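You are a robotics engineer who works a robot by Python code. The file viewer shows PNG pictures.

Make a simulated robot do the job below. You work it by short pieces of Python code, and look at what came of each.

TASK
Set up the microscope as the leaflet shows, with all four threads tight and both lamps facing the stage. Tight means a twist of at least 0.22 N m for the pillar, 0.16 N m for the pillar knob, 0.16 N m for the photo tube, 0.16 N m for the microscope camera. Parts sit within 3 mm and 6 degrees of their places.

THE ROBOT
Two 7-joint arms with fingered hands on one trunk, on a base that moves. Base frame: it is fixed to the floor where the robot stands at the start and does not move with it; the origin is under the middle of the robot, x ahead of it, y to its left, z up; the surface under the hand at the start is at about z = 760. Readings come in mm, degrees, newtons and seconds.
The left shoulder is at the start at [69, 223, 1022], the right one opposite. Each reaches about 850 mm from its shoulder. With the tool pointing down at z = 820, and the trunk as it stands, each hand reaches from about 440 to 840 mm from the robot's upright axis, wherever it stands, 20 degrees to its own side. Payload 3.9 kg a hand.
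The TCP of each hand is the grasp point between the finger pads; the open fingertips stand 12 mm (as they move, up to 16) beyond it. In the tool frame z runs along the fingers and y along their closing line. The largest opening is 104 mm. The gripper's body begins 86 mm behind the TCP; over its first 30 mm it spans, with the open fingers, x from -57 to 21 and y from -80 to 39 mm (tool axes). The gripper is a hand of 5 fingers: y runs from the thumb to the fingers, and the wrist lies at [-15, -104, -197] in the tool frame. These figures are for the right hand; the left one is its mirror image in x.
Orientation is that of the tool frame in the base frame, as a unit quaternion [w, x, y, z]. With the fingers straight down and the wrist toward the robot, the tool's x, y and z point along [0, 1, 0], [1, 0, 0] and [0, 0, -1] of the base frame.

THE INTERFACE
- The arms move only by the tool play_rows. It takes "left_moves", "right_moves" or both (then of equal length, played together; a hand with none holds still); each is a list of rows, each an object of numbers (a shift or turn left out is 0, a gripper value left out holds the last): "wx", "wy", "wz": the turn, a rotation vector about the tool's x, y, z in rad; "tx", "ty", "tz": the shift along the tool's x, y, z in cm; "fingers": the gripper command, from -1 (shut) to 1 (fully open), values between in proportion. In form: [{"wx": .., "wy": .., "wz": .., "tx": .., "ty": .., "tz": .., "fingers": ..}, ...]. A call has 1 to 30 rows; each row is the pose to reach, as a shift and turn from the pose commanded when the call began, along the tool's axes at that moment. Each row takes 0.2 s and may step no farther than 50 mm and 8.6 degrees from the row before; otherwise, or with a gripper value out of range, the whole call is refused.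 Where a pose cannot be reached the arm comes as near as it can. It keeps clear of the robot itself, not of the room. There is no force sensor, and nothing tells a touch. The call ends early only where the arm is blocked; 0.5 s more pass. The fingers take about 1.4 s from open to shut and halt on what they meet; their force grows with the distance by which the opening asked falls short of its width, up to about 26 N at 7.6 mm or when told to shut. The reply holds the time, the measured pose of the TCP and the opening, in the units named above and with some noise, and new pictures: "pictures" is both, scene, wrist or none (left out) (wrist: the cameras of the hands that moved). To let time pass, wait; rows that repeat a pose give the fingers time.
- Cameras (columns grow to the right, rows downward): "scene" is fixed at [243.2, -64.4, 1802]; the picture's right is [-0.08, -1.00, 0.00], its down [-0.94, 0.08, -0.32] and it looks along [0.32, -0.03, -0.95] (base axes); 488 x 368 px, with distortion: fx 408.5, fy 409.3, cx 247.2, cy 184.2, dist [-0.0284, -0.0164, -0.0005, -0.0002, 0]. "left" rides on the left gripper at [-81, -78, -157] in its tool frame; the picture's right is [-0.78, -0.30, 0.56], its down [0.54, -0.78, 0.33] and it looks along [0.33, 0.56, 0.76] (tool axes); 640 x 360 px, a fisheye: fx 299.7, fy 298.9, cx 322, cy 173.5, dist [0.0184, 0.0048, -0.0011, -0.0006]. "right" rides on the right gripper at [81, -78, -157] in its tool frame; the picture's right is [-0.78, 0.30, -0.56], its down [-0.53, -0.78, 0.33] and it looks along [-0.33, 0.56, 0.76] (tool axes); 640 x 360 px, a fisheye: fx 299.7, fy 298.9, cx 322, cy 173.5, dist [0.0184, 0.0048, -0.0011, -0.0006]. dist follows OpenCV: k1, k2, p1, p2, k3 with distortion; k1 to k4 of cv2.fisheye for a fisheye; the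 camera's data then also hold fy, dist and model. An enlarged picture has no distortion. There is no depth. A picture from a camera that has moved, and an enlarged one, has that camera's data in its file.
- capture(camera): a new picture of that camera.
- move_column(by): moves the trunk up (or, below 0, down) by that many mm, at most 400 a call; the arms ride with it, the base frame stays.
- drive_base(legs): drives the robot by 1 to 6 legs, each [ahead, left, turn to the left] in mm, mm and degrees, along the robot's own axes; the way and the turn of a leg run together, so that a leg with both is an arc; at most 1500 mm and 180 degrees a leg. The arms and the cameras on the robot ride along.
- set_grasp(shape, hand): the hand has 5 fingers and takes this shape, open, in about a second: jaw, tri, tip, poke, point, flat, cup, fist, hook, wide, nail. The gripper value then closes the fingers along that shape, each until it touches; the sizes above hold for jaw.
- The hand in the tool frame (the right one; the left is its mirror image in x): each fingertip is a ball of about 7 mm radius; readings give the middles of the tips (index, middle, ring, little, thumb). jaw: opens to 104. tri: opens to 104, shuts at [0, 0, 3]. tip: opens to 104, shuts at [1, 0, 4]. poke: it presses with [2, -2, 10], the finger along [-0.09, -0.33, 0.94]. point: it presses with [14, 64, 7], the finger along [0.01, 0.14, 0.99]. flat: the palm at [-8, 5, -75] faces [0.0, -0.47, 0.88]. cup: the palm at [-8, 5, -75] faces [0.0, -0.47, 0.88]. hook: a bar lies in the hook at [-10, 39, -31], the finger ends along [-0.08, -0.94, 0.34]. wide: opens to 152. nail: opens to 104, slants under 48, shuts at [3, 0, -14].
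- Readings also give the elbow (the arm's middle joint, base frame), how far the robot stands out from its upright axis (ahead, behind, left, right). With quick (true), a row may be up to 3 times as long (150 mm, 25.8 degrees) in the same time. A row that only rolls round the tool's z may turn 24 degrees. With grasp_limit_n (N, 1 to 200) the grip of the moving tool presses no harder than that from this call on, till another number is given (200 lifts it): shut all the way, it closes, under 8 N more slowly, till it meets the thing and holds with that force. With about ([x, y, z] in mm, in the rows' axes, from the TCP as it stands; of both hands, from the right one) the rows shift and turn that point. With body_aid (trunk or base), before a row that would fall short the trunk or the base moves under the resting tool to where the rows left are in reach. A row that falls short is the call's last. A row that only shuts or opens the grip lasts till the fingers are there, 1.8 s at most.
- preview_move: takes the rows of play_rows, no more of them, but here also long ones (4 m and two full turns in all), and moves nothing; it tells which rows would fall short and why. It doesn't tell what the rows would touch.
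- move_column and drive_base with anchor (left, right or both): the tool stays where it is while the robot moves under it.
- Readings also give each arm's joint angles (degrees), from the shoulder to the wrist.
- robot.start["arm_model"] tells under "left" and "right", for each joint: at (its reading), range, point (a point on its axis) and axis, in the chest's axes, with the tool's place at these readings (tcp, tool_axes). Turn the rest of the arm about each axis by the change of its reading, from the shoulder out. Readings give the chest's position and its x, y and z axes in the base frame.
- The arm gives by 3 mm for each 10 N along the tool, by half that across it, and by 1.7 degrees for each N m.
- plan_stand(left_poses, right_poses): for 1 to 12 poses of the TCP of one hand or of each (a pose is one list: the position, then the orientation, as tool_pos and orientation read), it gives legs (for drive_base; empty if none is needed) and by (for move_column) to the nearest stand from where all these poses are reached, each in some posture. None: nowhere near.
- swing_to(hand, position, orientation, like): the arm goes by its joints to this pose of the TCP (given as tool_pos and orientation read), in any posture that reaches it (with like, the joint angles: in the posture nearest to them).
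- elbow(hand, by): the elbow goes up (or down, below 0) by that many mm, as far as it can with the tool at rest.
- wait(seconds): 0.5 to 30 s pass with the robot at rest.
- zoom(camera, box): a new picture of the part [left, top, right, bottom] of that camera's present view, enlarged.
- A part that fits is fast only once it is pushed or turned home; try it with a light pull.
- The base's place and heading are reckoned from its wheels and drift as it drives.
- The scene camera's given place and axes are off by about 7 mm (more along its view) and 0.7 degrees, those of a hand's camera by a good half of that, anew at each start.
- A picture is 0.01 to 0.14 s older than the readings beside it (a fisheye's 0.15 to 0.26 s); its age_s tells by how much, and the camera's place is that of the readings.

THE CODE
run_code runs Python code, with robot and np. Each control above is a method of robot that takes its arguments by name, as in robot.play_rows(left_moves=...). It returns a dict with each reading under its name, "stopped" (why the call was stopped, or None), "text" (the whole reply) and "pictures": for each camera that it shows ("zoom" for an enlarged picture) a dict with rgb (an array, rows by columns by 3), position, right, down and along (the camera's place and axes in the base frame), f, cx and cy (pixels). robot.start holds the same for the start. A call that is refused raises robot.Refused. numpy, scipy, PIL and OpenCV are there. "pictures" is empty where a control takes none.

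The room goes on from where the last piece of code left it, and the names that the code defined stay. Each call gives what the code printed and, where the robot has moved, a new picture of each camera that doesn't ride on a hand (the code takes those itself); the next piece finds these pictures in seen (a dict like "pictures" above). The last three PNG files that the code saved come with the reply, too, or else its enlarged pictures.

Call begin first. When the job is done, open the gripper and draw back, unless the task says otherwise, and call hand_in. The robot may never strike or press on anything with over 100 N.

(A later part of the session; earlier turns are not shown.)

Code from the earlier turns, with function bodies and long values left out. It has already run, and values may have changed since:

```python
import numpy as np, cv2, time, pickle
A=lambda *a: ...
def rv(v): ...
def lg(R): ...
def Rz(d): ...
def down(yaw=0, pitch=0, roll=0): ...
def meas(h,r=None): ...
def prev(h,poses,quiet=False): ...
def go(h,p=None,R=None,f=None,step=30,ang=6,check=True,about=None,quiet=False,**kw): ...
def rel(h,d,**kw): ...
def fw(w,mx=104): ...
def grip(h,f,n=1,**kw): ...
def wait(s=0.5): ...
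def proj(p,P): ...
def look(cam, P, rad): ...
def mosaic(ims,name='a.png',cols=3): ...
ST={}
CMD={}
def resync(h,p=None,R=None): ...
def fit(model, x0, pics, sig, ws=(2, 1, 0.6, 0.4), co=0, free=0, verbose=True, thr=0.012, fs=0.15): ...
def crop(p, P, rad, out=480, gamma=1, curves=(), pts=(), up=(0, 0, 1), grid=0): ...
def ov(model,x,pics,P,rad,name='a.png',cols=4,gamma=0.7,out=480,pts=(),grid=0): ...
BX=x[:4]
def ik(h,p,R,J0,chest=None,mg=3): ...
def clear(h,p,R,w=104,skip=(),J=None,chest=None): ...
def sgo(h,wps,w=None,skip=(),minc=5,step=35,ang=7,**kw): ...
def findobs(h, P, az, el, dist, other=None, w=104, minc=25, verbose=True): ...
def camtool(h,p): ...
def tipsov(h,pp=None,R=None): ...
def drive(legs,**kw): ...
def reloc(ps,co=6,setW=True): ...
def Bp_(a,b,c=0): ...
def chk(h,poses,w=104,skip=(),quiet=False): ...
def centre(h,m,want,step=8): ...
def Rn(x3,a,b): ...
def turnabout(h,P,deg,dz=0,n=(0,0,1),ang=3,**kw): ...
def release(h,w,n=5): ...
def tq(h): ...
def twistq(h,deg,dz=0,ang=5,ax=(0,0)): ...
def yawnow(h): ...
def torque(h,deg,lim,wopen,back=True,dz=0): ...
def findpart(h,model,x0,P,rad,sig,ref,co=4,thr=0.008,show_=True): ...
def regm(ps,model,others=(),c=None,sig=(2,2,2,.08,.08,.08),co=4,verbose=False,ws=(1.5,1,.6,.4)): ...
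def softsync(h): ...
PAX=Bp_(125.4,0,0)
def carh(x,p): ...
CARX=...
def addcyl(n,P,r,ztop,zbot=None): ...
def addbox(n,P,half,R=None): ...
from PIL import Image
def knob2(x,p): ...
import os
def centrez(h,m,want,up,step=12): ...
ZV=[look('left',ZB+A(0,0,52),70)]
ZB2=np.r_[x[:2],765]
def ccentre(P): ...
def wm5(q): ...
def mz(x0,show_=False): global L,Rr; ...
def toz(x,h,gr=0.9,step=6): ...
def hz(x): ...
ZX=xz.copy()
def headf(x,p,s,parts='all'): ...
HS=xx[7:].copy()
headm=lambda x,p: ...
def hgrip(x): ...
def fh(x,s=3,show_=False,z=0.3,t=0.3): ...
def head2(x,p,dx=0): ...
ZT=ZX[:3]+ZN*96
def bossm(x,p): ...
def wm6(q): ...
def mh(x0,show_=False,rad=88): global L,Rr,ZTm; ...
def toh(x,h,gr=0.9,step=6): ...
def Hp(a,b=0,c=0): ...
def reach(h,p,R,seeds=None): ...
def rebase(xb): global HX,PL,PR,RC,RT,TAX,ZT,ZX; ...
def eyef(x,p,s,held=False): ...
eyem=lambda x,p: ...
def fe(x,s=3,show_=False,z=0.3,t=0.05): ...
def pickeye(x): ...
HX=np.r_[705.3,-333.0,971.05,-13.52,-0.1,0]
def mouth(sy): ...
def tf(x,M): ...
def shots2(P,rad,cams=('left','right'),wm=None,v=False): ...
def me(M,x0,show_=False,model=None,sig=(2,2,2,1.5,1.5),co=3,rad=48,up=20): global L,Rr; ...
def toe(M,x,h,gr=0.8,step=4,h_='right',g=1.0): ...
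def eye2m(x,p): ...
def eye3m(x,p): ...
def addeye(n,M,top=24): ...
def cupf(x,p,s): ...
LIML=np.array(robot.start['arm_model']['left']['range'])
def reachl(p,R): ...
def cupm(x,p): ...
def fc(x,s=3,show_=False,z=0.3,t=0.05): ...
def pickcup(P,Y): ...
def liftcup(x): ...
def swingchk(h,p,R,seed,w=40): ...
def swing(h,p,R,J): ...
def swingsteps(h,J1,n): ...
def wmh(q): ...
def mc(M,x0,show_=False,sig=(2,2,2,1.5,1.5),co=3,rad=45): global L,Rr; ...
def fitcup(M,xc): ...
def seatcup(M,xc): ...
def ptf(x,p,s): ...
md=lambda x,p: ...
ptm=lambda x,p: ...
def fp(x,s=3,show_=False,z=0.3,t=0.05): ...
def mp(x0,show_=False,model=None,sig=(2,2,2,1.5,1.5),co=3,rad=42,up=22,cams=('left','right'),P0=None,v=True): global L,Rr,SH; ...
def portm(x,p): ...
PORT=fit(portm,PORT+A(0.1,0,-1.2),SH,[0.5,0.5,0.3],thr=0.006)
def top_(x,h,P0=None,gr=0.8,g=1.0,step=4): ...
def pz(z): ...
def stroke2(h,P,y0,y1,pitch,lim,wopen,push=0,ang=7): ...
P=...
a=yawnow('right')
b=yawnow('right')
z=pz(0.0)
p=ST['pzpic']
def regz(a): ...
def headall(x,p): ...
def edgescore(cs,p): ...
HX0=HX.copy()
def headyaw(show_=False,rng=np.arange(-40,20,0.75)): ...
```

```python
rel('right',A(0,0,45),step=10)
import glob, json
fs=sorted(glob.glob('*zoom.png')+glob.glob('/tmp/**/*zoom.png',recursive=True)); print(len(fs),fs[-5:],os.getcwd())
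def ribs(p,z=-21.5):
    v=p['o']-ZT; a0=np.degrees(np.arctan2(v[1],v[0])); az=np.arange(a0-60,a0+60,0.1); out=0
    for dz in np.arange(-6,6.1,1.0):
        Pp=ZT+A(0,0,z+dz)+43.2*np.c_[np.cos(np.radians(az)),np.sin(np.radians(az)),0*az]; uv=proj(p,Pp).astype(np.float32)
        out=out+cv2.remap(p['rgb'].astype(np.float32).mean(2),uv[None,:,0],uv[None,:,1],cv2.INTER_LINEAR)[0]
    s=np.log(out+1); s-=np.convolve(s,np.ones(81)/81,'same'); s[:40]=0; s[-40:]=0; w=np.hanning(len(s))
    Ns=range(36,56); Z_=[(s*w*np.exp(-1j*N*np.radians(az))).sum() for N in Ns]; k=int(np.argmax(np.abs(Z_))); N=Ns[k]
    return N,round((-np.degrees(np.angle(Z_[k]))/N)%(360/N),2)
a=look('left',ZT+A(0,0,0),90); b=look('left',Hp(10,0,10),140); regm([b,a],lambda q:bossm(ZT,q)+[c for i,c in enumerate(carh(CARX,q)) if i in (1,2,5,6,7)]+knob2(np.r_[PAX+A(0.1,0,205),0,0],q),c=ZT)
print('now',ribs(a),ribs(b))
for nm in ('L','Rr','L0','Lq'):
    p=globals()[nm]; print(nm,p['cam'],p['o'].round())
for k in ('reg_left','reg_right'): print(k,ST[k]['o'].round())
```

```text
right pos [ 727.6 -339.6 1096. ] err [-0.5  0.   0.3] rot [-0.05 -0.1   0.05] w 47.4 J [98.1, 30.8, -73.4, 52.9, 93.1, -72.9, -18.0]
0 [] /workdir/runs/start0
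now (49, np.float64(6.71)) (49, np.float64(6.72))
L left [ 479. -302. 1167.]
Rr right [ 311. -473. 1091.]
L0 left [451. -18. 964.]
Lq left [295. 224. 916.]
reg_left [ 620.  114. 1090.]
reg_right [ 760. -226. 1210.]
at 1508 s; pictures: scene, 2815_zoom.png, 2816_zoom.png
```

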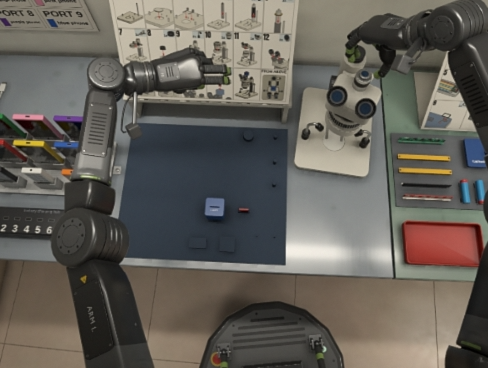

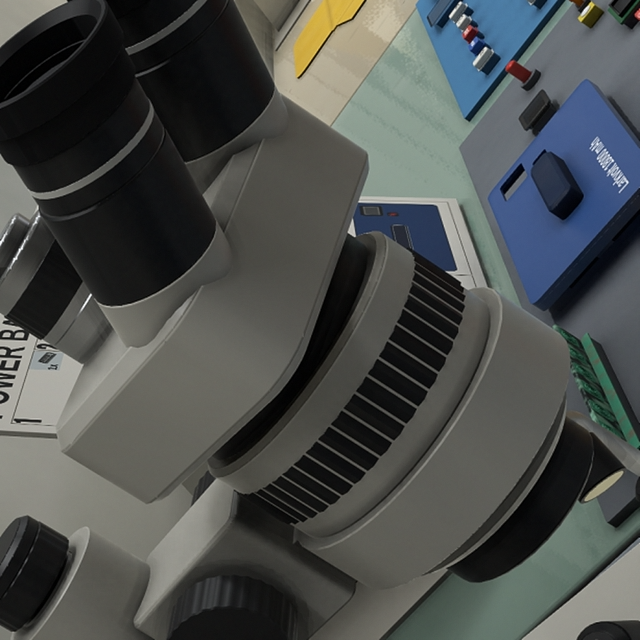

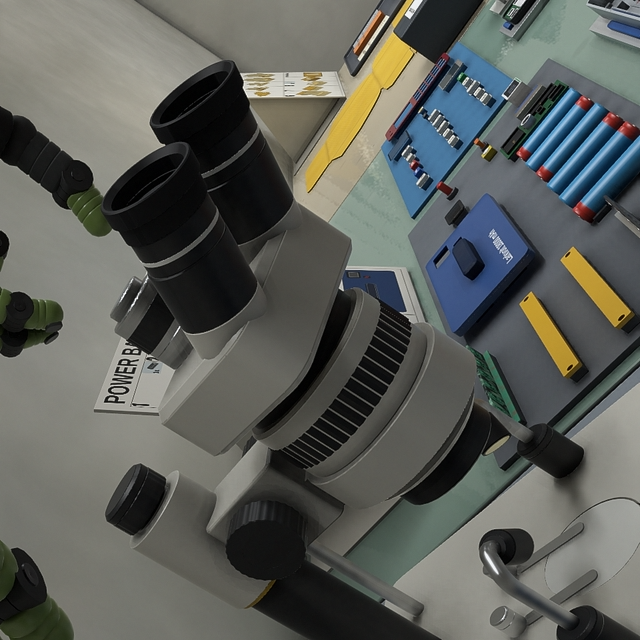

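```python
ZTs=ZT.copy(); ZT=ZB2+A(0,0,96); r0=ribs(ZV[0]); ZT=ZTs; print(r0)
print('expected if unmoved',(r0[1]-(83.0-(ZX[3]+0.15)))%(360/49),' if moved with head',(r0[1]-(83.0-(ZX[3]+0.15))-17.6)%(360/49),ZX[3])
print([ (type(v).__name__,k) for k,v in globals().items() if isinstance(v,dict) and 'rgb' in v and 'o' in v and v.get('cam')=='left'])
```

```text
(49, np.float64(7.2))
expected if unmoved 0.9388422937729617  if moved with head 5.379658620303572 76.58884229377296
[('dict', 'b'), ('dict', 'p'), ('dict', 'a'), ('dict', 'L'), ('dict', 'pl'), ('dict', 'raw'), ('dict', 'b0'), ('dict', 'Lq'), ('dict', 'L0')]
at 1508 s; pictures: none, as the robot has not moved
```

```python
def sidegrip(yaw,pit=10,y=33,z=26):
    Rh=Rz(yaw); zt=A(0,-np.cos(np.radians(pit)),-np.sin(np.radians(pit))); yt=A(1,0,0); R=Rh@np.c_[np.cross(yt,zt),yt,zt]
    return HX0[:3]+Rh@A(0,y-3.5,z)-R@A(0,0,3.5),R
seeds=[A(85,20,-69,30,143,-72,-105),A(60,10,-60,60,0,30,60),A(90,30,-90,60,-10,50,86),A(60,20,-60,60,90,-30,0)]
def reachl2(p,R):
    out=[]
    for J0 in seeds:
        J,ok=ik('left',p,R,J0)
        if ok: out.append((int(np.minimum(J-LIML[:,0],LIML[:,1]-J).min()),J.round().tolist()))
    return sorted(out)[::-1][:2]
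print(ST['r']['left_joint angles'])
for dx in (0,60,100):
    for yaw in (HX0[3]-17.6,HX0[3]):
        p,R=sidegrip(yaw); print(dx,round(yaw),reachl2(p-A(dx,0,0),R),reachl2(p-R[:,2]*70-A(dx,0,0),R)[:1])
sk=('head','tubeL0','tubeL1','tubeL2','eyeL0','eyeL1','cupL0','cupL1')
for yaw in (HX0[3]-17.6,HX0[3]):
    p,R=sidegrip(yaw); print(clear('left',p,R,101,sk),clear('left',p-R[:,2]*70,R,101,sk))
p,R=sidegrip(HX0[3]); print(clear('left',p,R,101,('head',)),clear('left',p,R,83,('head',)))
```

```text
[84.1, 20.6, -66.4, 30.1, 140.4, -71.6, -103.8]
0 -31 [] []
0 -14 [(19, [83.0, -3.0, -110.0, 31.0, 26.0, 34.0, 153.0]), (16, [67.0, -7.0, -45.0, 31.0, 116.0, -40.0, 2.0])] [(23, [68.0, 1.0, -44.0, 33.0, 118.0, -45.0, 2.0])]
60 -31 [] []
60 -14 [(32, [84.0, 10.0, -105.0, 61.0, 36.0, 17.0, 135.0]), (28, [58.0, 5.0, -54.0, 61.0, 103.0, -29.0, 25.0])] [(35, [59.0, 12.0, -51.0, 63.0, 109.0, -35.0, 21.0])]
100 -31 [(22, [62.0, -1.0, -50.0, 46.0, 118.0, -52.0, 4.0]), (20, [86.0, 3.0, -113.0, 46.0, 23.0, 43.0, 151.0])] [(24, [67.0, 1.0, -47.0, 35.0, 123.0, -61.0, -1.0])]
100 -14 [(38, [80.0, 15.0, -98.0, 74.0, 39.0, 8.0, 125.0]), (33, [56.0, 11.0, -59.0, 74.0, 94.0, -23.0, 39.0])] [(40, [56.0, 18.0, -54.0, 76.0, 102.0, -29.0, 32.0])]
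(16.1, 'block', 26) (3.9, 'leaflet', 39)
(19.0, 'zoomb', 10) (37.8, 'leaflet', 16)
(13.9, 'tubeL2', 43) (12.5, 'tubeL2', 43)
at 1508 s; pictures: none, as the robot has not moved
```

```python
hy=headyaw(); print(hy)
dP=A(728.1,-339.6,0)-A(PORT[0],PORT[1],0)   # arm-frame offset seen at the port
AXH=HX0[:3]+dP
Pn=AXH+Rz(hy[3])@(PORT-HX0[:3]); Pn[2]=1051.5
go('right',Pn+A(0,0,42),down(42),ang=6)
go('right',Pn,down(42),step=10)
x,m=findpart('right',ptm,np.r_[Pn[:2]-dP[:2],PORT[2],0,0],Pn+A(0,0,-5),42,[2,2,1.5,0.05,0.05],(0,0,25),co=3)
```

```text
[  0.7   -0.26  -1.07 -17.54  -0.5   -0.04]
right pos [ 723.7 -346.5 1094.8] err [-1.3  0.6  1.3] rot [ 0.1  -0.05  0.1 ] w 47.4 J [97.6, 31.5, -72.6, 52.5, 94.2, -73.7, -21.1]
right pos [ 724.5 -348.  1051.8] err [-0.5 -0.9  0.3] rot [-0.   -0.   -0.05] w 47.4 J [92.8, 33.2, -72.4, 55.8, 92.7, -69.9, -20.8]
fit [ 724.78 -346.51 1021.52   -0.     -0.  ] med [0.09] n [116] 
in tool [-0.3  1.6  5.5] tips [[8.1, 29.2, 4.2], [-8.9, 29.1, 4.0], [-0.3, -32.2, 2.0]]
at 1510 s; pictures: scene, a.png
```

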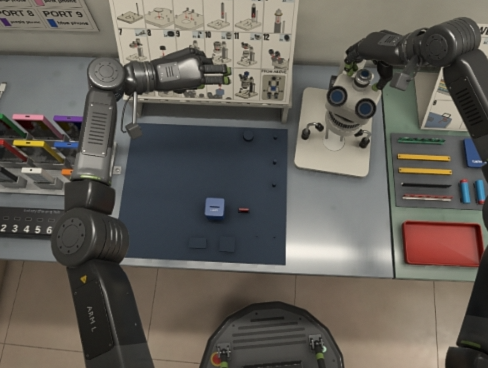

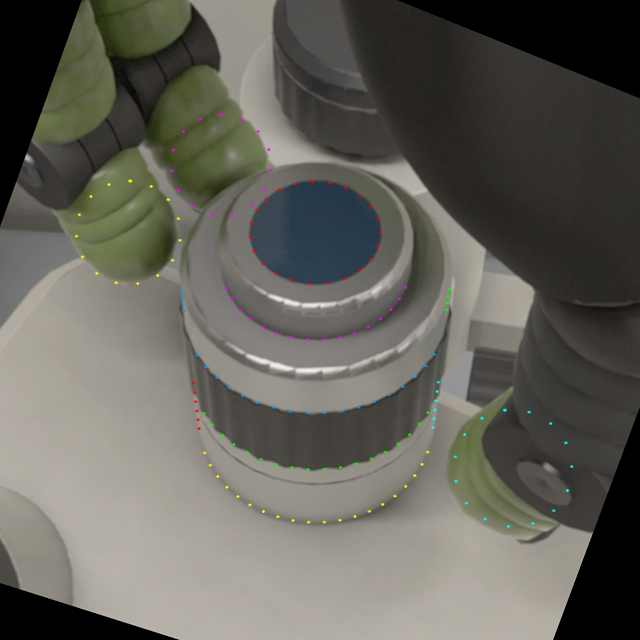

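```python
centre('right',A(m[0],m[1],0),A(0,0.8,0))
grip('right',-1,n=2,grasp_limit_n=12)
turnabout('right',AXH,12,ang=1.5)
hy=headyaw(True); print(hy, ST['r']['right_fingertips'])
```

```text
right pos [ 724.4 -348.1 1051.8] err [-1.3 -1.3  0.3] rot [-0.   -0.   -0.05] w 47.4 J [92.8, 33.2, -72.4, 55.8, 92.7, -69.9, -20.8]
right width 29.0 tips [[8.8, 21.0, 3.5], [-7.8, 21.3, 4.1], [-25.1, -7.6, -58.7], [-36.2, -7.3, -65.4], [-0.5, -22.2, 3.7]]
right pos [ 726.7 -344.1 1052.1] err [-1.3 -2.5  0.6] rot [-0.25 -0.04 -0.47] w 26.9 J [92.9, 28.6, -69.3, 45.8, 97.5, -75.3, -37.8]
[  0.95  -0.04  -0.83 -16.39  -0.31   0.07] [[9.2, 19.3, 4.2], [-7.6, 20.2, 3.0], [-25.1, -4.5, -64.9], [-36.1, -6.5, -70.0], [1.2, -22.0, 3.1]]
at 1514 s; pictures: scene, a.png
```

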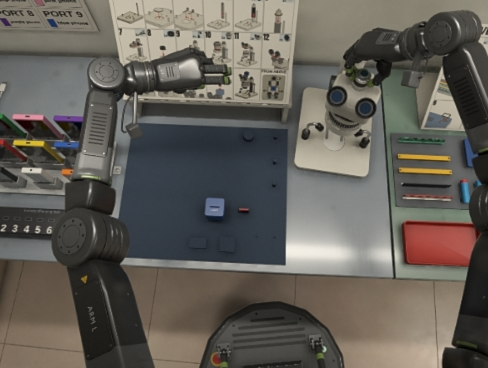

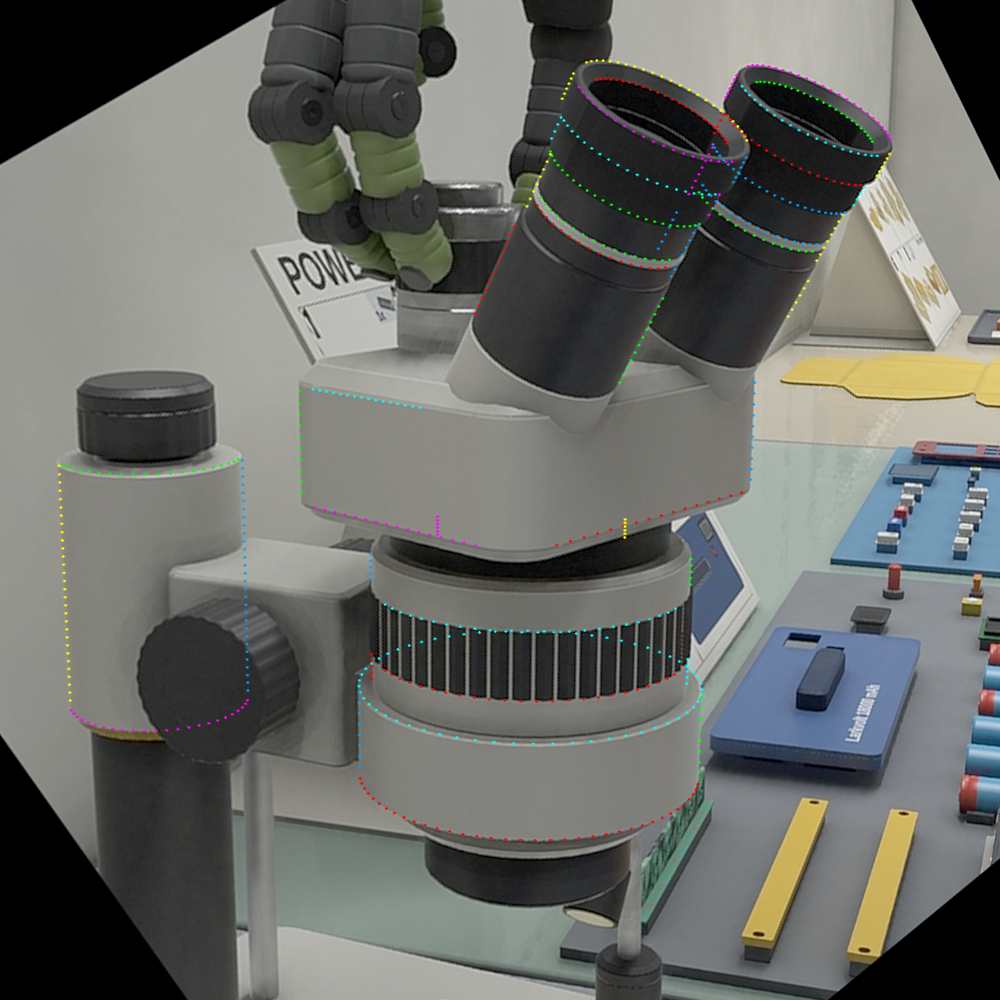

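```python
turnabout('right',AXH,-9,ang=2)
release('right',47,n=3)
rel('right',A(0,0,110),step=15)
sgo('right',[(A(620,-420,1180),down(50))],w=47)
sgo('left',[(A(620,60,1050),CMD['left'][1])],w=54)
print(headyaw())
```

```text
right pos [ 725.2 -342.8 1051.9] err [-1.2  2.7  0.4] rot [-0.   -0.    0.44] w 26.0 J [93.7, 32.1, -73.5, 53.1, 95.8, -70.5, -25.6]
right width 46.5
right pos [ 726.3 -346.2 1162. ] err [-0.1 -0.7  0.5] rot [ 0.04  0.11 -0.03] w 46.5 J [104.9, 25.2, -70.0, 39.3, 95.4, -82.0, -28.3]
clearance (69.6, 'cupR1', 40, 0, 4) other arm 279
right pos [ 620.1 -419.8 1182.3] err [0.1 0.2 2.3] rot [-0.19 -0.18 -0.13] w 46.5 J [106.0, 48.4, -69.2, 69.6, 103.5, -87.9, -22.9]
clearance (136.4, 'leaflet', 40, 0, 5) other arm 357
left pos [ 621.4   59.2 1049.5] err [ 1.4 -0.8 -0.5] rot [-0.12  0.12  0.05] w 53.4 J [73.3, 53.1, -62.4, 78.0, 142.1, -60.7, -92.5]
[  1.     0.08  -0.89 -14.79  -0.27  -0.02]
at 1523 s; pictures: scene, 2842_zoom.png
```

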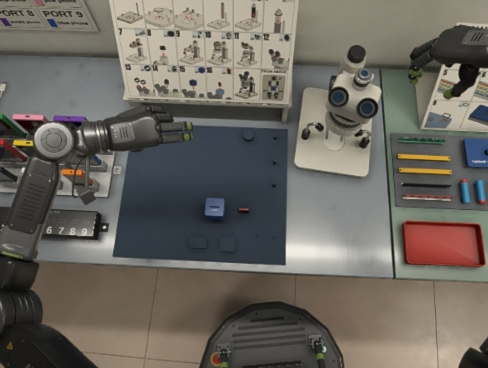

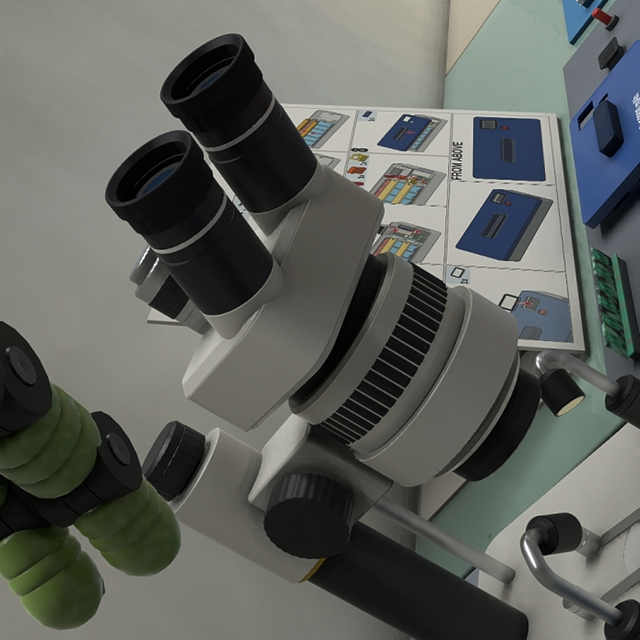

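```python
drive([[95,0,0]]); softsync('right'); softsync('left')
po,Ro=findobs('left',Bp_(0,0,170),-62,14,520,w=54)
sgo('left',[(po,Ro)],w=54); wait(0.5)
a=look('left',Bp_(30,0,20),135)
HX=HX0.copy(); HXL=(Rz(-BX[3])@(HX[:3]-BX[:3]),HX[3]-BX[3])
xb=reloc([a]); rebase(xb); HX0=HX.copy(); print(HX0)
hy=headyaw(True); print(hy)
```

```text
robot [159.5, -133.3, 0.5] chest [143.1, -134.8, 1167.0] out [615.0, 377.0, 547.0, 528.0]
left pos [ 713.3   59.1 1050.6] err [-2.5 -1.4  0.6] rot [-0.12  0.12  0.05] w 53.4 J [73.4, 53.1, -62.4, 78.0, 142.1, -60.7, -92.4]
right pos [ 712.8 -416.4 1182.2] err [-3.   3.1  2.2] rot [-0.19 -0.18 -0.13] w 46.5 J [105.5, 48.5, -69.3, 69.8, 103.4, -87.5, -23.0]
obs [616.  21. 993.] ((150.7, 'phones', 69), 386, array([ 74.,  69., -78., 114., 122., -27., -53.]), (50, -90)) 60
clearance (147.4, 'phones', 68, 1, 4) other arm 399
left pos [615.9  22.7 991.8] err [-0.5  2.1 -0.7] rot [-0.21  0.29 -0.36] w 53.4 J [72.1, 69.2, -76.5, 113.7, 123.5, -27.4, -54.8]
fit [ 705.   -332.62  780.14  -13.41] med [0.17] n [167] 
[ 704.3646 -332.1093  971.05    -13.4637    0.        0.    ]
[  1.01  -0.03  -1.13 -14.71  -0.38  -0.11]
at 1530 s; pictures: scene, a.png
```

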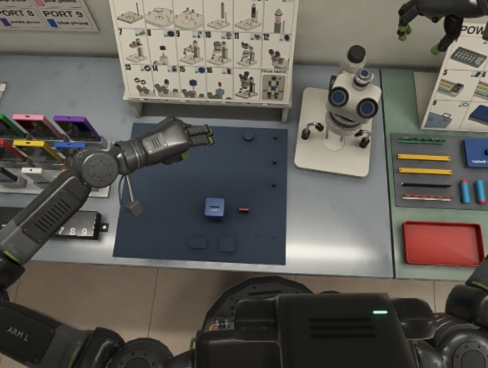

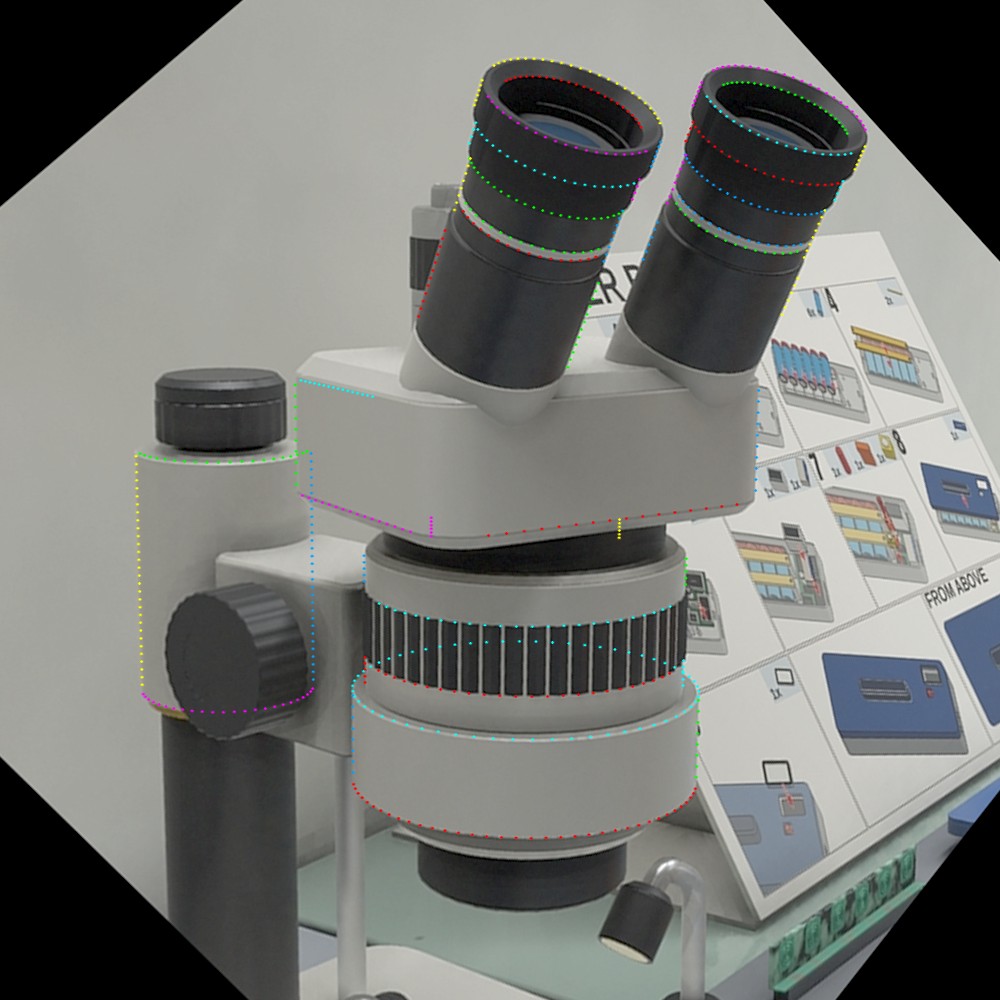

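```python
def setheadobs(yaw):
    Rh=Rz(yaw); T=lambda a,b,c:HX0[:3]+Rh@A(a,b,c); ax=Rh@A(-0.5,0,np.sqrt(3)/2)
    addbox('head',T(0,0,29),A(42,52,20),Rh)
    for n_,sy in (('L',1),('R',-1)):
        M_=T(HS[6],sy*HS[7],HS[8])
        for k,d in enumerate((3,14,25)): P_=M_-ax*d; addcyl('tube'+n_+str(k),P_,17.5,P_[2]+11,P_[2]-11)
        addeye('eye'+n_,M_) if False else None
        for nm,top,r in (('eye',24,17),('cup',38,20)):
            for k,d in enumerate((top-16,top-6)): P_=M_+ax*d; addcyl(nm+n_+str(k),P_,r,P_[2]+13,P_[2]-13)
    addcyl('port',T(26.4,0,0),17.3,HX0[2]+94,HX0[2]+48)
yaw=HX0[3]+hy[3]; setheadobs(yaw)
for pit in (5,12,20):
    p,R=sidegrip(yaw,pit); p0,R0=sidegrip(HX0[3],pit)
    wps=[(p0-R0[:,2]*110+A(-40,0,10),R0),(p-R[:,2]*45,R),(p,R),(p0,R0)]
    print(pit,prev('left',wps)); chk('left',wps[:3],w=101,skip=('head',)); print(clear('left',p-R[:,2]*45,R,101,()),clear('left',p,R,101,('head',)))
```

```text
5 True
clearance (11.9, 'leaflet', 39, 1, 3) other arm 172
(11.9, 'leaflet', 39) (13.6, 'block', 26)
12 True
clearance (13.2, 'tubeL2', 43, 2, 3) other arm 171
(17.6, 'head', 0) (13.2, 'tubeL2', 43)
20 True
clearance (10.3, 'tubeL2', 44, 2, 3) other arm 171
(15.5, 'head', 0) (10.3, 'tubeL2', 44)
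at 1530 s; pictures: scene
```

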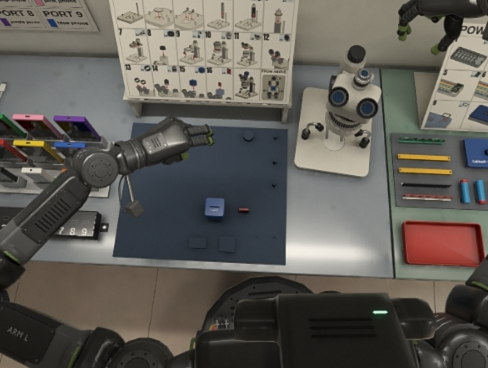

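```python
PIT=12
sgo('right',[(A(725,-345,1165),down(45))],w=47)
p,R=sidegrip(yaw,PIT); p0,R0=sidegrip(HX0[3],PIT)
grip('left',1,grasp_limit_n=200)
sgo('left',[(p0-R0[:,2]*150+A(-60,0,10),R0),(p0-R0[:,2]*110+A(-40,0,10),R0)],w=101); resync('left',p0-R0[:,2]*100+A(-30,0,5),R0)
sgo('left',[(p-R[:,2]*45,R)],w=101)
def headfit(cam,d0,rng=6,show_=False,rad=110,co=4):
    wait(0.5); a=look(cam,Hp(-15,10,55),rad+5)
    f=lambda x,p:headall(np.r_[HX0[:3]+x[:3],HX0[3]+x[3],HX0[4:]+x[4:]],p)
    best=None
    for d in np.arange(d0-rng,d0+rng+0.1,1.5):
        for ox in (-2,0,2):
            for oy in (-2,0,2):
                s=edgescore(f(A(ox,oy,-0.5,d,0,0),a),a)
                if best is None or s>best[0]: best=(s,A(ox,oy,-0.5,d,0,0))
    x=fit(f,best[1],[a],[2,2,2,1.5,0.4,0.4],co=2,thr=0.007,verbose=False,ws=(2,1.4,1,.6,.4))
    ct,cR=camtool(cam,a); Rh=Rz(HX0[3]+x[3]); loc=Rh.T@(ct-HX0[:3]-x[:3]); print(cam,'head',x.round(2),'tcp in head',loc.round(1),'tool y in head',(Rh.T@cR[:,1]).round(3))
    ST['hf_'+cam]=(a,x)
    if show_: ov(lambda x,p:f(x,p)+tipsov(cam,ct,cR)(x,p),x,[a],Hp(-15,10,55),rad,out=800,gamma=0.6,name=cam+'.png')
    return x,loc
xr,_=headfit('right',hy[3],show_=True)
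xl,loc=headfit('left',hy[3],show_=True)
```

```text
clearance (80.6, 'cupR1', 40, 2, 3) other arm 336
right pos [ 726.2 -346.6 1162.6] err [ 1.2 -1.6 -2.4] rot [-0.26 -0.02 -0.03] w 46.6 J [103.1, 43.3, -70.7, 75.6, 97.5, -81.3, -9.4]
left width 98.5 tips [[-8.3, 58.7, 2.8], [8.6, 59.9, 3.8], [25.6, -8.4, -56.2], [35.5, -7.9, -62.4], [-0.1, -58.5, 2.5]]
clearance (69.3, 'head', 0, 15, 16) other arm 146
left pos [ 695.5 -194.  1031.3] err [-1.6  1.5  0.7] rot [-0.24 -0.28 -0.08] w 98.5 J [75.1, 33.6, -83.8, 89.4, 138.2, -12.2, 18.6]
left pos [ 705.3 -205.  1024. ] err [ 0.5 -0.   0.4] rot [-0.23  0.25 -0.2 ] w 98.5 J [73.6, 30.8, -82.0, 85.9, 136.0, -13.7, 19.6]
clearance (17.6, 'head', 0, 2, 3) other arm 138
left pos [ 741.1 -262.4 1008. ] err [0.4 1.9 0.9] rot [0.26 0.04 0.08] w 98.5 J [70.9, 8.6, -68.3, 49.1, 139.6, -45.1, 0.7]
right head [  0.03   0.04  -1.01 -14.93  -0.23  -0.42] tcp in head [ 27.3  -3.5 193. ] tool y in head [ 0.287  0.958 -0.004]
left head [ -0.06  -0.29  -0.06 -15.17  -0.59  -0.15] tcp in head [-1.4 77.3 36.3] tool y in head [ 1.     0.008 -0.002]
at 1544 s; pictures: scene, right.png, left.png
```

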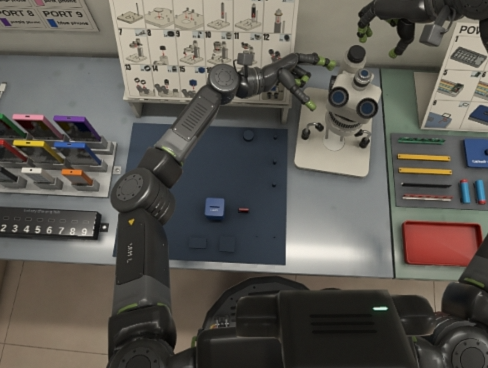

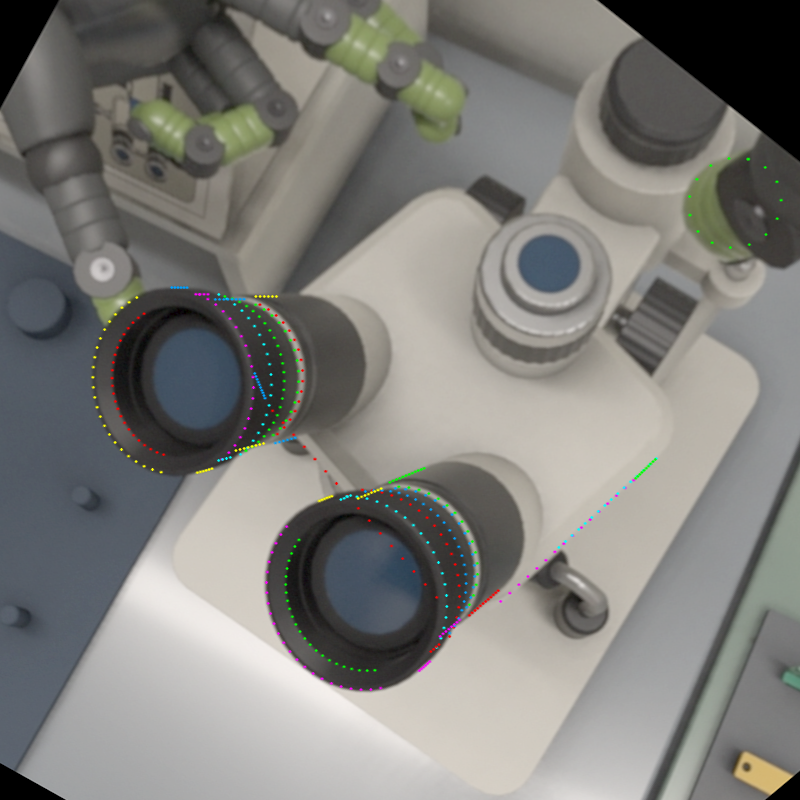

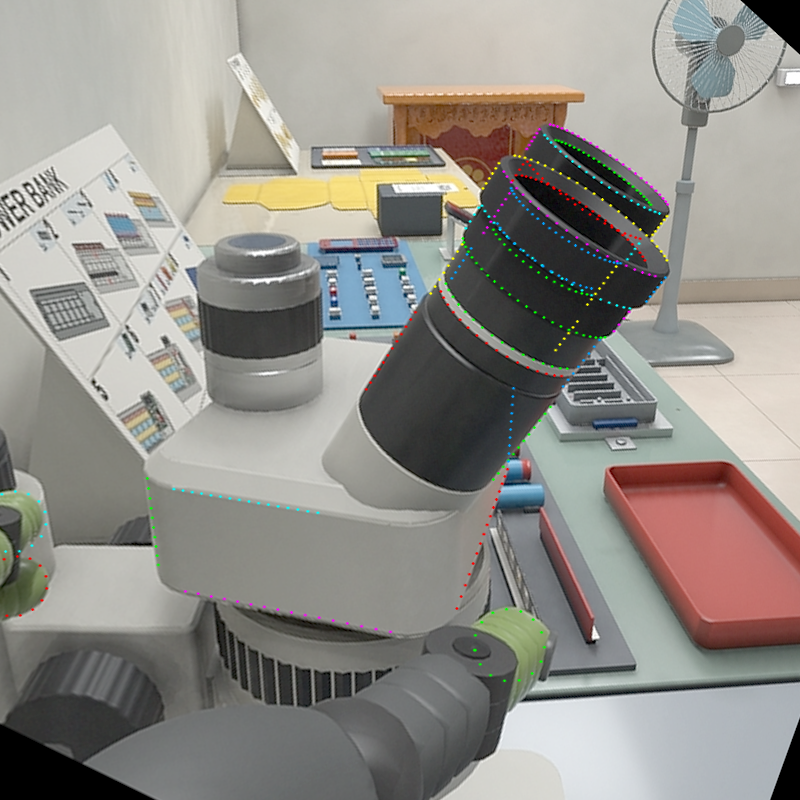

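```python
TG=A(0,32.9,27.7)
def tohead(loc,d,extra=0,step=8):
    Rh=Rz(HX0[3]+d); c,C=CMD['left']; go('left',c+Rh@(TG-loc)-C[:,2]*extra,step=step)
tohead(loc,xl[3],12)
xl,loc=headfit('left',xl[3],rng=1.5)
tohead(loc,xl[3],0,step=4)
xl,loc=headfit('left',xl[3],rng=1.5,show_=True)
```

```text
left pos [ 725.8 -294.3 1000.4] err [-0.4 -0.8 -0.6] rot [ 0.37  0.02 -0.03] w 98.5 J [69.7, 6.7, -69.2, 51.7, 137.5, -40.8, 2.4]
left head [  0.98  -0.54   0.26 -15.12  -0.72  -0.04] tcp in head [-0.9 43.8 28.8] tool y in head [ 1.     0.008 -0.001]
left pos [ 723.9 -303.9  999. ] err [ 2.1 -0.3 -0.9] rot [ 0.37  0.02 -0.03] w 98.5 J [69.5, 5.8, -69.4, 51.7, 137.0, -39.9, 2.8]
left head [  0.86  -0.38   0.15 -15.16  -0.71  -0.04] tcp in head [ 0.8 33.7 27.8] tool y in head [ 1.     0.008 -0.001]
at 1547 s; pictures: scene, left.png
```

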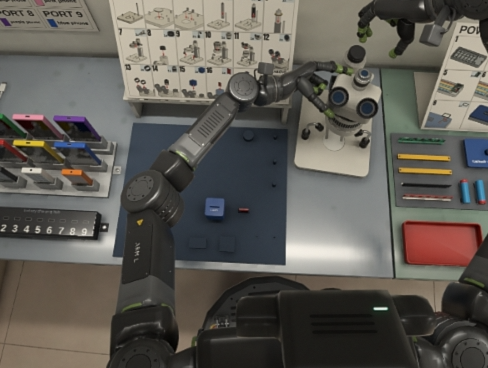

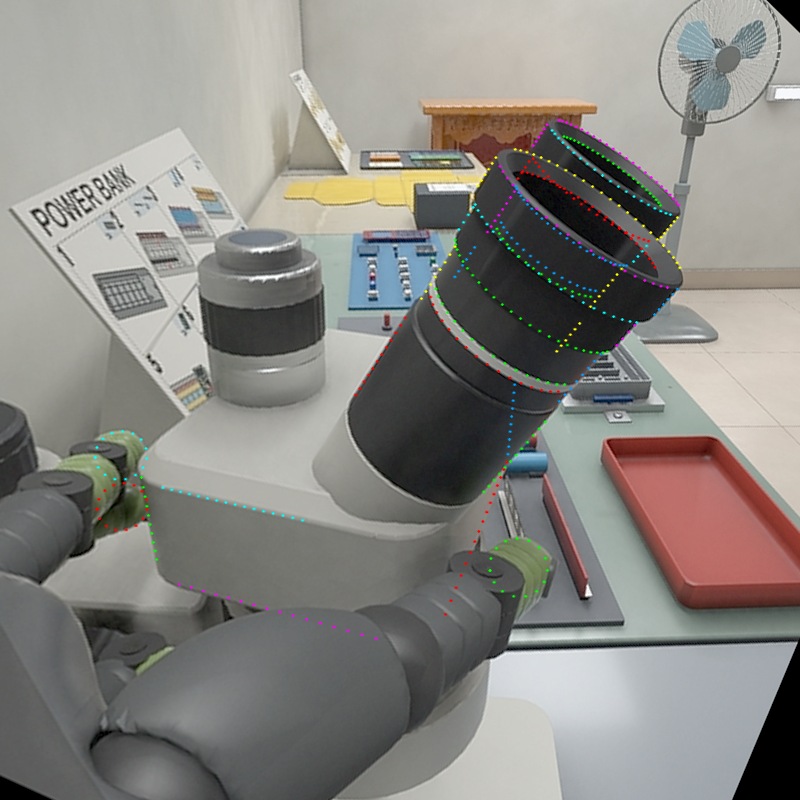

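```python
c,C=CMD['left']; AXL=c-Rz(HX0[3]+xl[3])@loc
go('left',c-Rz(HX0[3]+xl[3])@A(loc[0],0,0)*0.7,quiet=True)
grip('left',fw(90),grasp_limit_n=15); grip('left',-1,n=2,grasp_limit_n=15)
xl,loc=headfit('left',xl[3],rng=1.5)
turnabout('left',AXL,8,ang=1.5)
xl,loc=headfit('left',xl[3]+6,rng=4.5,show_=True); xr,_=headfit('right',xl[3],rng=1.5)
print(ST['r']['left_fingertips'])
```

```text
left width 87.9 tips [[-8.7, 49.9, 5.5], [8.2, 48.2, 4.7], [25.2, -7.0, -60.1], [35.7, -7.8, -66.4], [0.5, -47.5, 4.6]]
left width 84.8 tips [[-8.2, 48.6, 5.4], [8.4, 48.2, 3.9], [24.8, -6.5, -64.3], [36.9, -6.4, -70.0], [-0.2, -45.4, 4.3]]
left head [  0.49  -1.63   1.37 -15.15  -0.65  -0.03] tcp in head [-1.4 33.1 27.9] tool y in head [ 1.     0.005 -0.001]
left pos [ 715.7 -301.9  999.1] err [-1.3 -0.6 -0.8] rot [ 0.06 -0.1  -0.51] w 84.8 J [69.0, 11.7, -74.5, 65.4, 132.8, -24.5, 12.5]
left head [ 2.12 -0.66  0.07 -8.35 -0.61  0.04] tcp in head [-1.5 32.5 28.4] tool y in head [ 1.     0.019 -0.001]
right head [-0.59 -0.95 -0.15 -8.18 -0.12 -0.01] tcp in head [ 26.7  -5.5 192.3] tool y in head [ 0.398  0.917 -0.004]
[[-9.0, 47.7, 4.6], [9.0, 47.1, 4.8], [25.4, -3.8, -65.1], [36.9, -6.4, -70.0], [-0.2, -45.4, 4.3]]
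at 1553 s; pictures: scene, left.png
```

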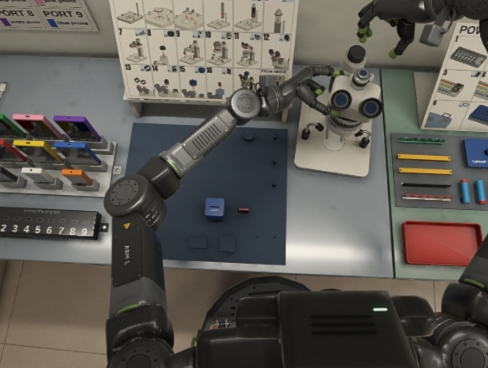

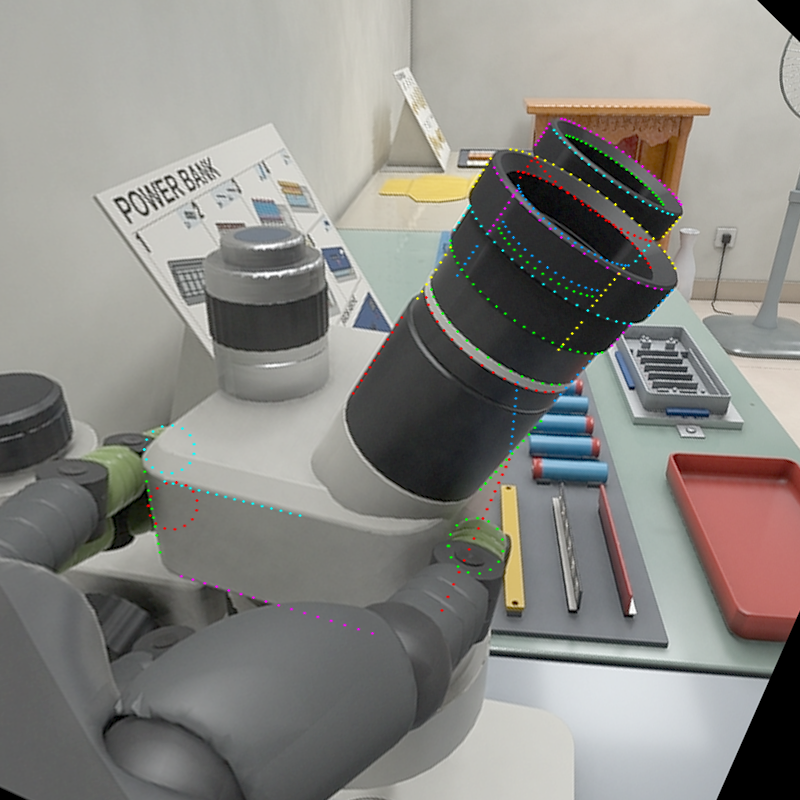

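```python
turnabout('left',AXL,9.2,ang=1.5)
xl,loc=headfit('left',xl[3]+9,rng=3); xr,_=headfit('right',xl[3],rng=1.5,show_=True)
setheadobs(HX0[3])
```

```text
left pos [ 710.5 -300.4 1000.4] err [-1.3 -0.6  0.5] rot [ 0.12  0.05 -0.57] w 84.8 J [76.1, 16.6, -89.7, 77.3, 130.5, -3.3, 27.2]
left head [-0.18 -1.1   1.24  0.72 -0.45  0.1 ] tcp in head [-1.5 32.8 28.6] tool y in head [ 1.     0.022 -0.001]
right head [-0.7  -0.52 -0.03  0.89 -0.18 -0.09] tcp in head [ 25.8 -10.  192.2] tool y in head [ 0.537  0.843 -0.004]
at 1555 s; pictures: scene, right.png
```

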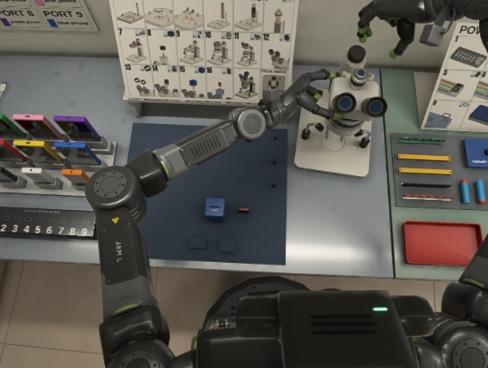

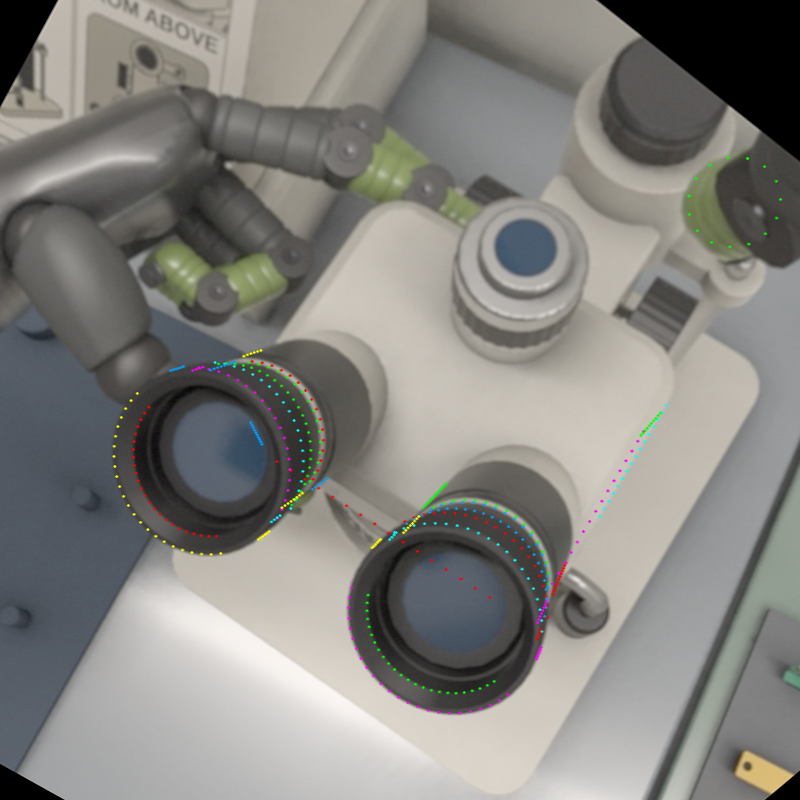

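```python
grip('left',-1,n=2,grasp_limit_n=200)
PORT=Hp(26.55,-0.1,50.25)
P=PORT+A(-2.2,-1.2,29.5)
chk('right',[(P+A(0,0,50),down(45)),(P,down(45)),(P,down(0))],w=47,skip=('port',))
go('right',P+A(0,0,45),down(45),step=20)
x,m=findpart('right',ptm,np.r_[PORT,0,0],PORT+A(0,0,25),42,[2,2,1.5,0.05,0.05],(0,0,25),co=3,show_=False)
centrez('right',m,A(0,0.8,4.5),0,step=10)
x,m=findpart('right',ptm,x,PORT+A(0,0,25),42,[2,2,1.5,0.05,0.05],(0,0,25),co=3,show_=False)
def flute(show_=False,N=None):
    p=look('left',PORT+A(0,0,22),34)
    x=fit(lambda x,p:ptm(np.r_[x,0,0],p),PORT,[p],[1.5,1.5,1.5],co=2.5,thr=0.006,verbose=False)
    v=p['o']-x; a0=np.degrees(np.arctan2(v[1],v[0])); az=np.arange(a0-70,a0+70,0.25); rows=[]
    for dz in np.arange(17.2,29,0.5):
        Pp=x+A(0,0,dz)+17.15*np.c_[np.cos(np.radians(az)),np.sin(np.radians(az)),0*az]; uv=proj(p,Pp).astype(np.float32)
        rows.append(cv2.remap(p['rgb'].astype(np.float32),uv[None,:,0],uv[None,:,1],cv2.INTER_LINEAR)[0])
    im=np.array(rows); g=np.log(im.mean(2).mean(0)+1); ok=((im[...,1]-im[...,2]).max(0)<12)
    s=g-cv2.GaussianBlur(g[None],(0,0),30)[0]; s=np.clip(s,-0.15,0.15)*ok
    Ns=range(12,50) if N is None else [N]; Z_=[(s*np.hanning(len(s))*np.exp(-1j*n*np.radians(az))).sum() for n in Ns]; k=int(np.argmax(np.abs(Z_))); n=Ns[k]
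    if show_:
        c_=crop(p,PORT+A(0,0,22),32,out=560,gamma=0.5); c_=np.array(c_); st=cv2.resize((255*(im/255)**0.45).astype(np.uint8),(560,160)); Image.fromarray(np.vstack([c_,st])).save('a.png')
    return n,round((-np.degrees(np.angle(Z_[k]))/n)%(360/n),2),round(abs(Z_[k]),1)
print(flute(True))
```

```text
left width 81.4 tips [[-8.4, 48.8, 5.3], [9.0, 47.1, 4.8], [25.4, -3.8, -65.1], [36.9, -6.4, -70.0], [0.4, -45.4, 3.2]]
clearance (11.2, 'tubeR2', 40, 2, 3) other arm 26
right pos [ 731.8 -339.8 1094.3] err [ 3.8 -0.2 -1.5] rot [-0.11  0.04 -0.03] w 46.6 J [97.4, 45.9, -73.7, 81.7, 95.4, -73.4, -7.9]
fit [ 728.35 -338.88 1021.24   -0.     -0.01] med [0.1] n [116] 
in tool [ 1.3  0.3 47.7] tips [[9.5, 30.6, 4.2], [-9.1, 29.5, 4.4], [-0.6, -31.0, 3.2]]
right pos [ 729.3 -338.9 1052.1] err [ 2.6  0.1 -0.5] rot [-0.21  0.09 -0.03] w 46.6 J [92.7, 47.5, -74.2, 84.6, 93.2, -69.2, -7.8]
fit [ 729.21 -338.56 1021.92   -0.     -0.01] med [0.08] n [114] 
in tool [1.  0.9 5.3] tips [[9.5, 30.6, 4.2], [-9.1, 29.5, 4.4], [-0.6, -31.0, 3.2]]
Traceback (most recent call last):
  File "code237", line 23, in <module>
    print(flute(True))
          ~~~~~^^^^^^
  File "code237", line 21, in flute
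    c_=crop(p,PORT+A(0,0,22),32,out=560,gamma=0.5); c_=np.array(c_); st=cv2.resize((255*(im/255)**0.45).astype(np.uint8),(560,160)); Image.fromarray(np.vstack([c_,st])).save('a.png')
                                                                                                                                                     ~~~~~~~~~^^^^^^^^^
ValueError: all the input arrays must have same number of dimensions, but the array at index 0 has 2 dimension(s) and the array at index 1 has 3 dimension(s)
at 1560 s; pictures: scene, 2906_zoom.png, 2910_zoom.png, 2911_zoom.png
```

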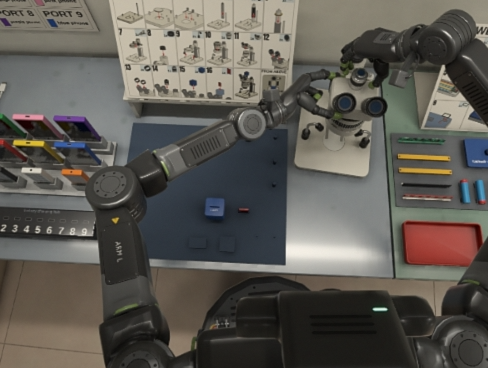

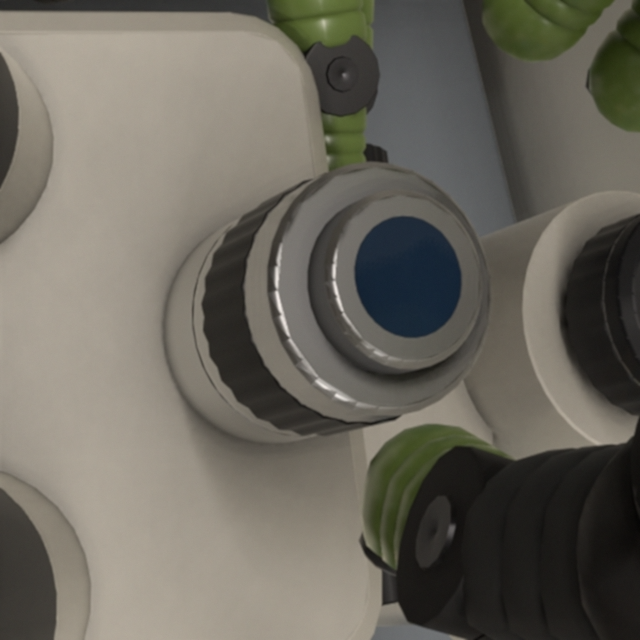

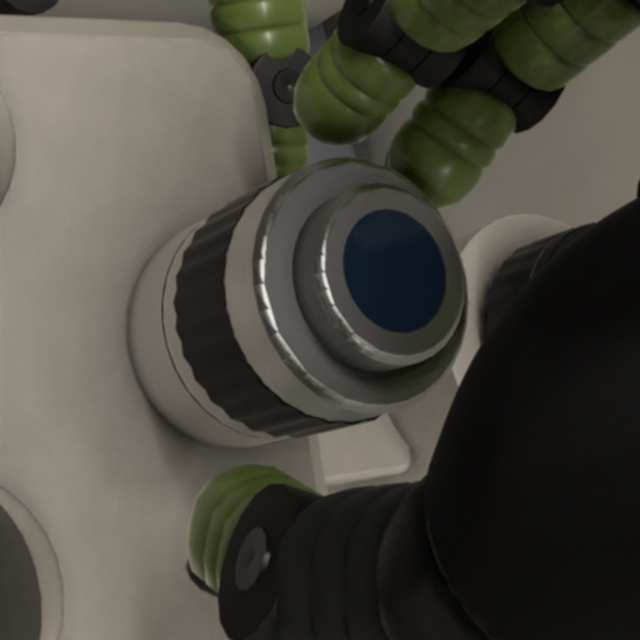

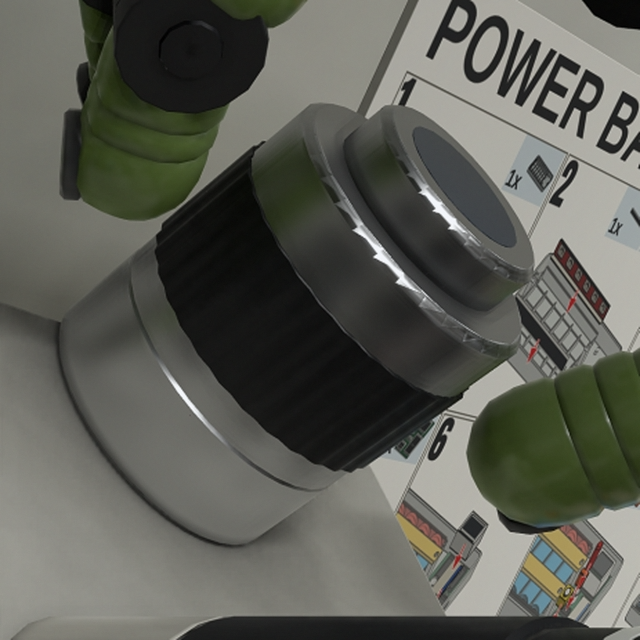

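```python
centre('right',A(m[0],m[1],0),A(0,0.8,0))
print(flute())
def fl_(): 
    return flute(N=NF)[1:]
NF=flute()[0]
y0=yawnow('right'); print('free',y0)
grip('right',-1,n=2,grasp_limit_n=15); print('gripped',yawnow('right'),fl_())
for k in range(5):
    twistq('right',-6,0,ang=3,ax=(0,0.3)); a=yawnow('right'); t=A(ST['r']['right_fingertips']); print(-6*(k+1),'lag',(a-y0).round(2),'flute',fl_(),'shear',round((t[0,0]+t[1,0])/2-t[4,0],1),'left lag',np.degrees(lg(meas('left')[1]@CMD['left'][1].T))[2].round(2))
    if (a-y0).mean()>0.75: break
```

```text
right pos [ 728.4 -339.1 1050.9] err [ 2.3 -0.9 -1.7] rot [-0.11  0.04 -0.03] w 46.6 J [92.6, 47.6, -74.2, 84.8, 93.1, -69.1, -7.6]
(45, np.float64(6.86), np.float64(5.7))
free [-0.0125 -0.0282]
right width 27.7 tips [[8.6, 19.8, 3.8], [-9.4, 21.4, 4.0], [-25.0, -7.0, -58.8], [-36.1, -7.9, -64.4], [-0.4, -21.3, 3.4]]
gripped [ 0.015  -0.0282] (np.float64(6.46), np.float64(2.8))
-6 lag [-0.   0.1] flute (np.float64(7.06), np.float64(1.9)) shear 1.3 left lag -0.54
-12 lag [0.3  0.15] flute (np.float64(6.56), np.float64(3.5)) shear 0.8 left lag -0.6
-18 lag [0.37 0.51] flute (np.float64(5.81), np.float64(3.9)) shear 1.2 left lag -0.61
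-24 lag [0.47 0.54] flute (np.float64(2.96), np.float64(2.5)) shear 1.4 left lag -0.67
-30 lag [0.43 0.46] flute (np.float64(3.56), np.float64(0.8)) shear 2.1 left lag -0.67
at 1566 s; pictures: scene, 2929_zoom.png, 2932_zoom.png, 2935_zoom.png
```

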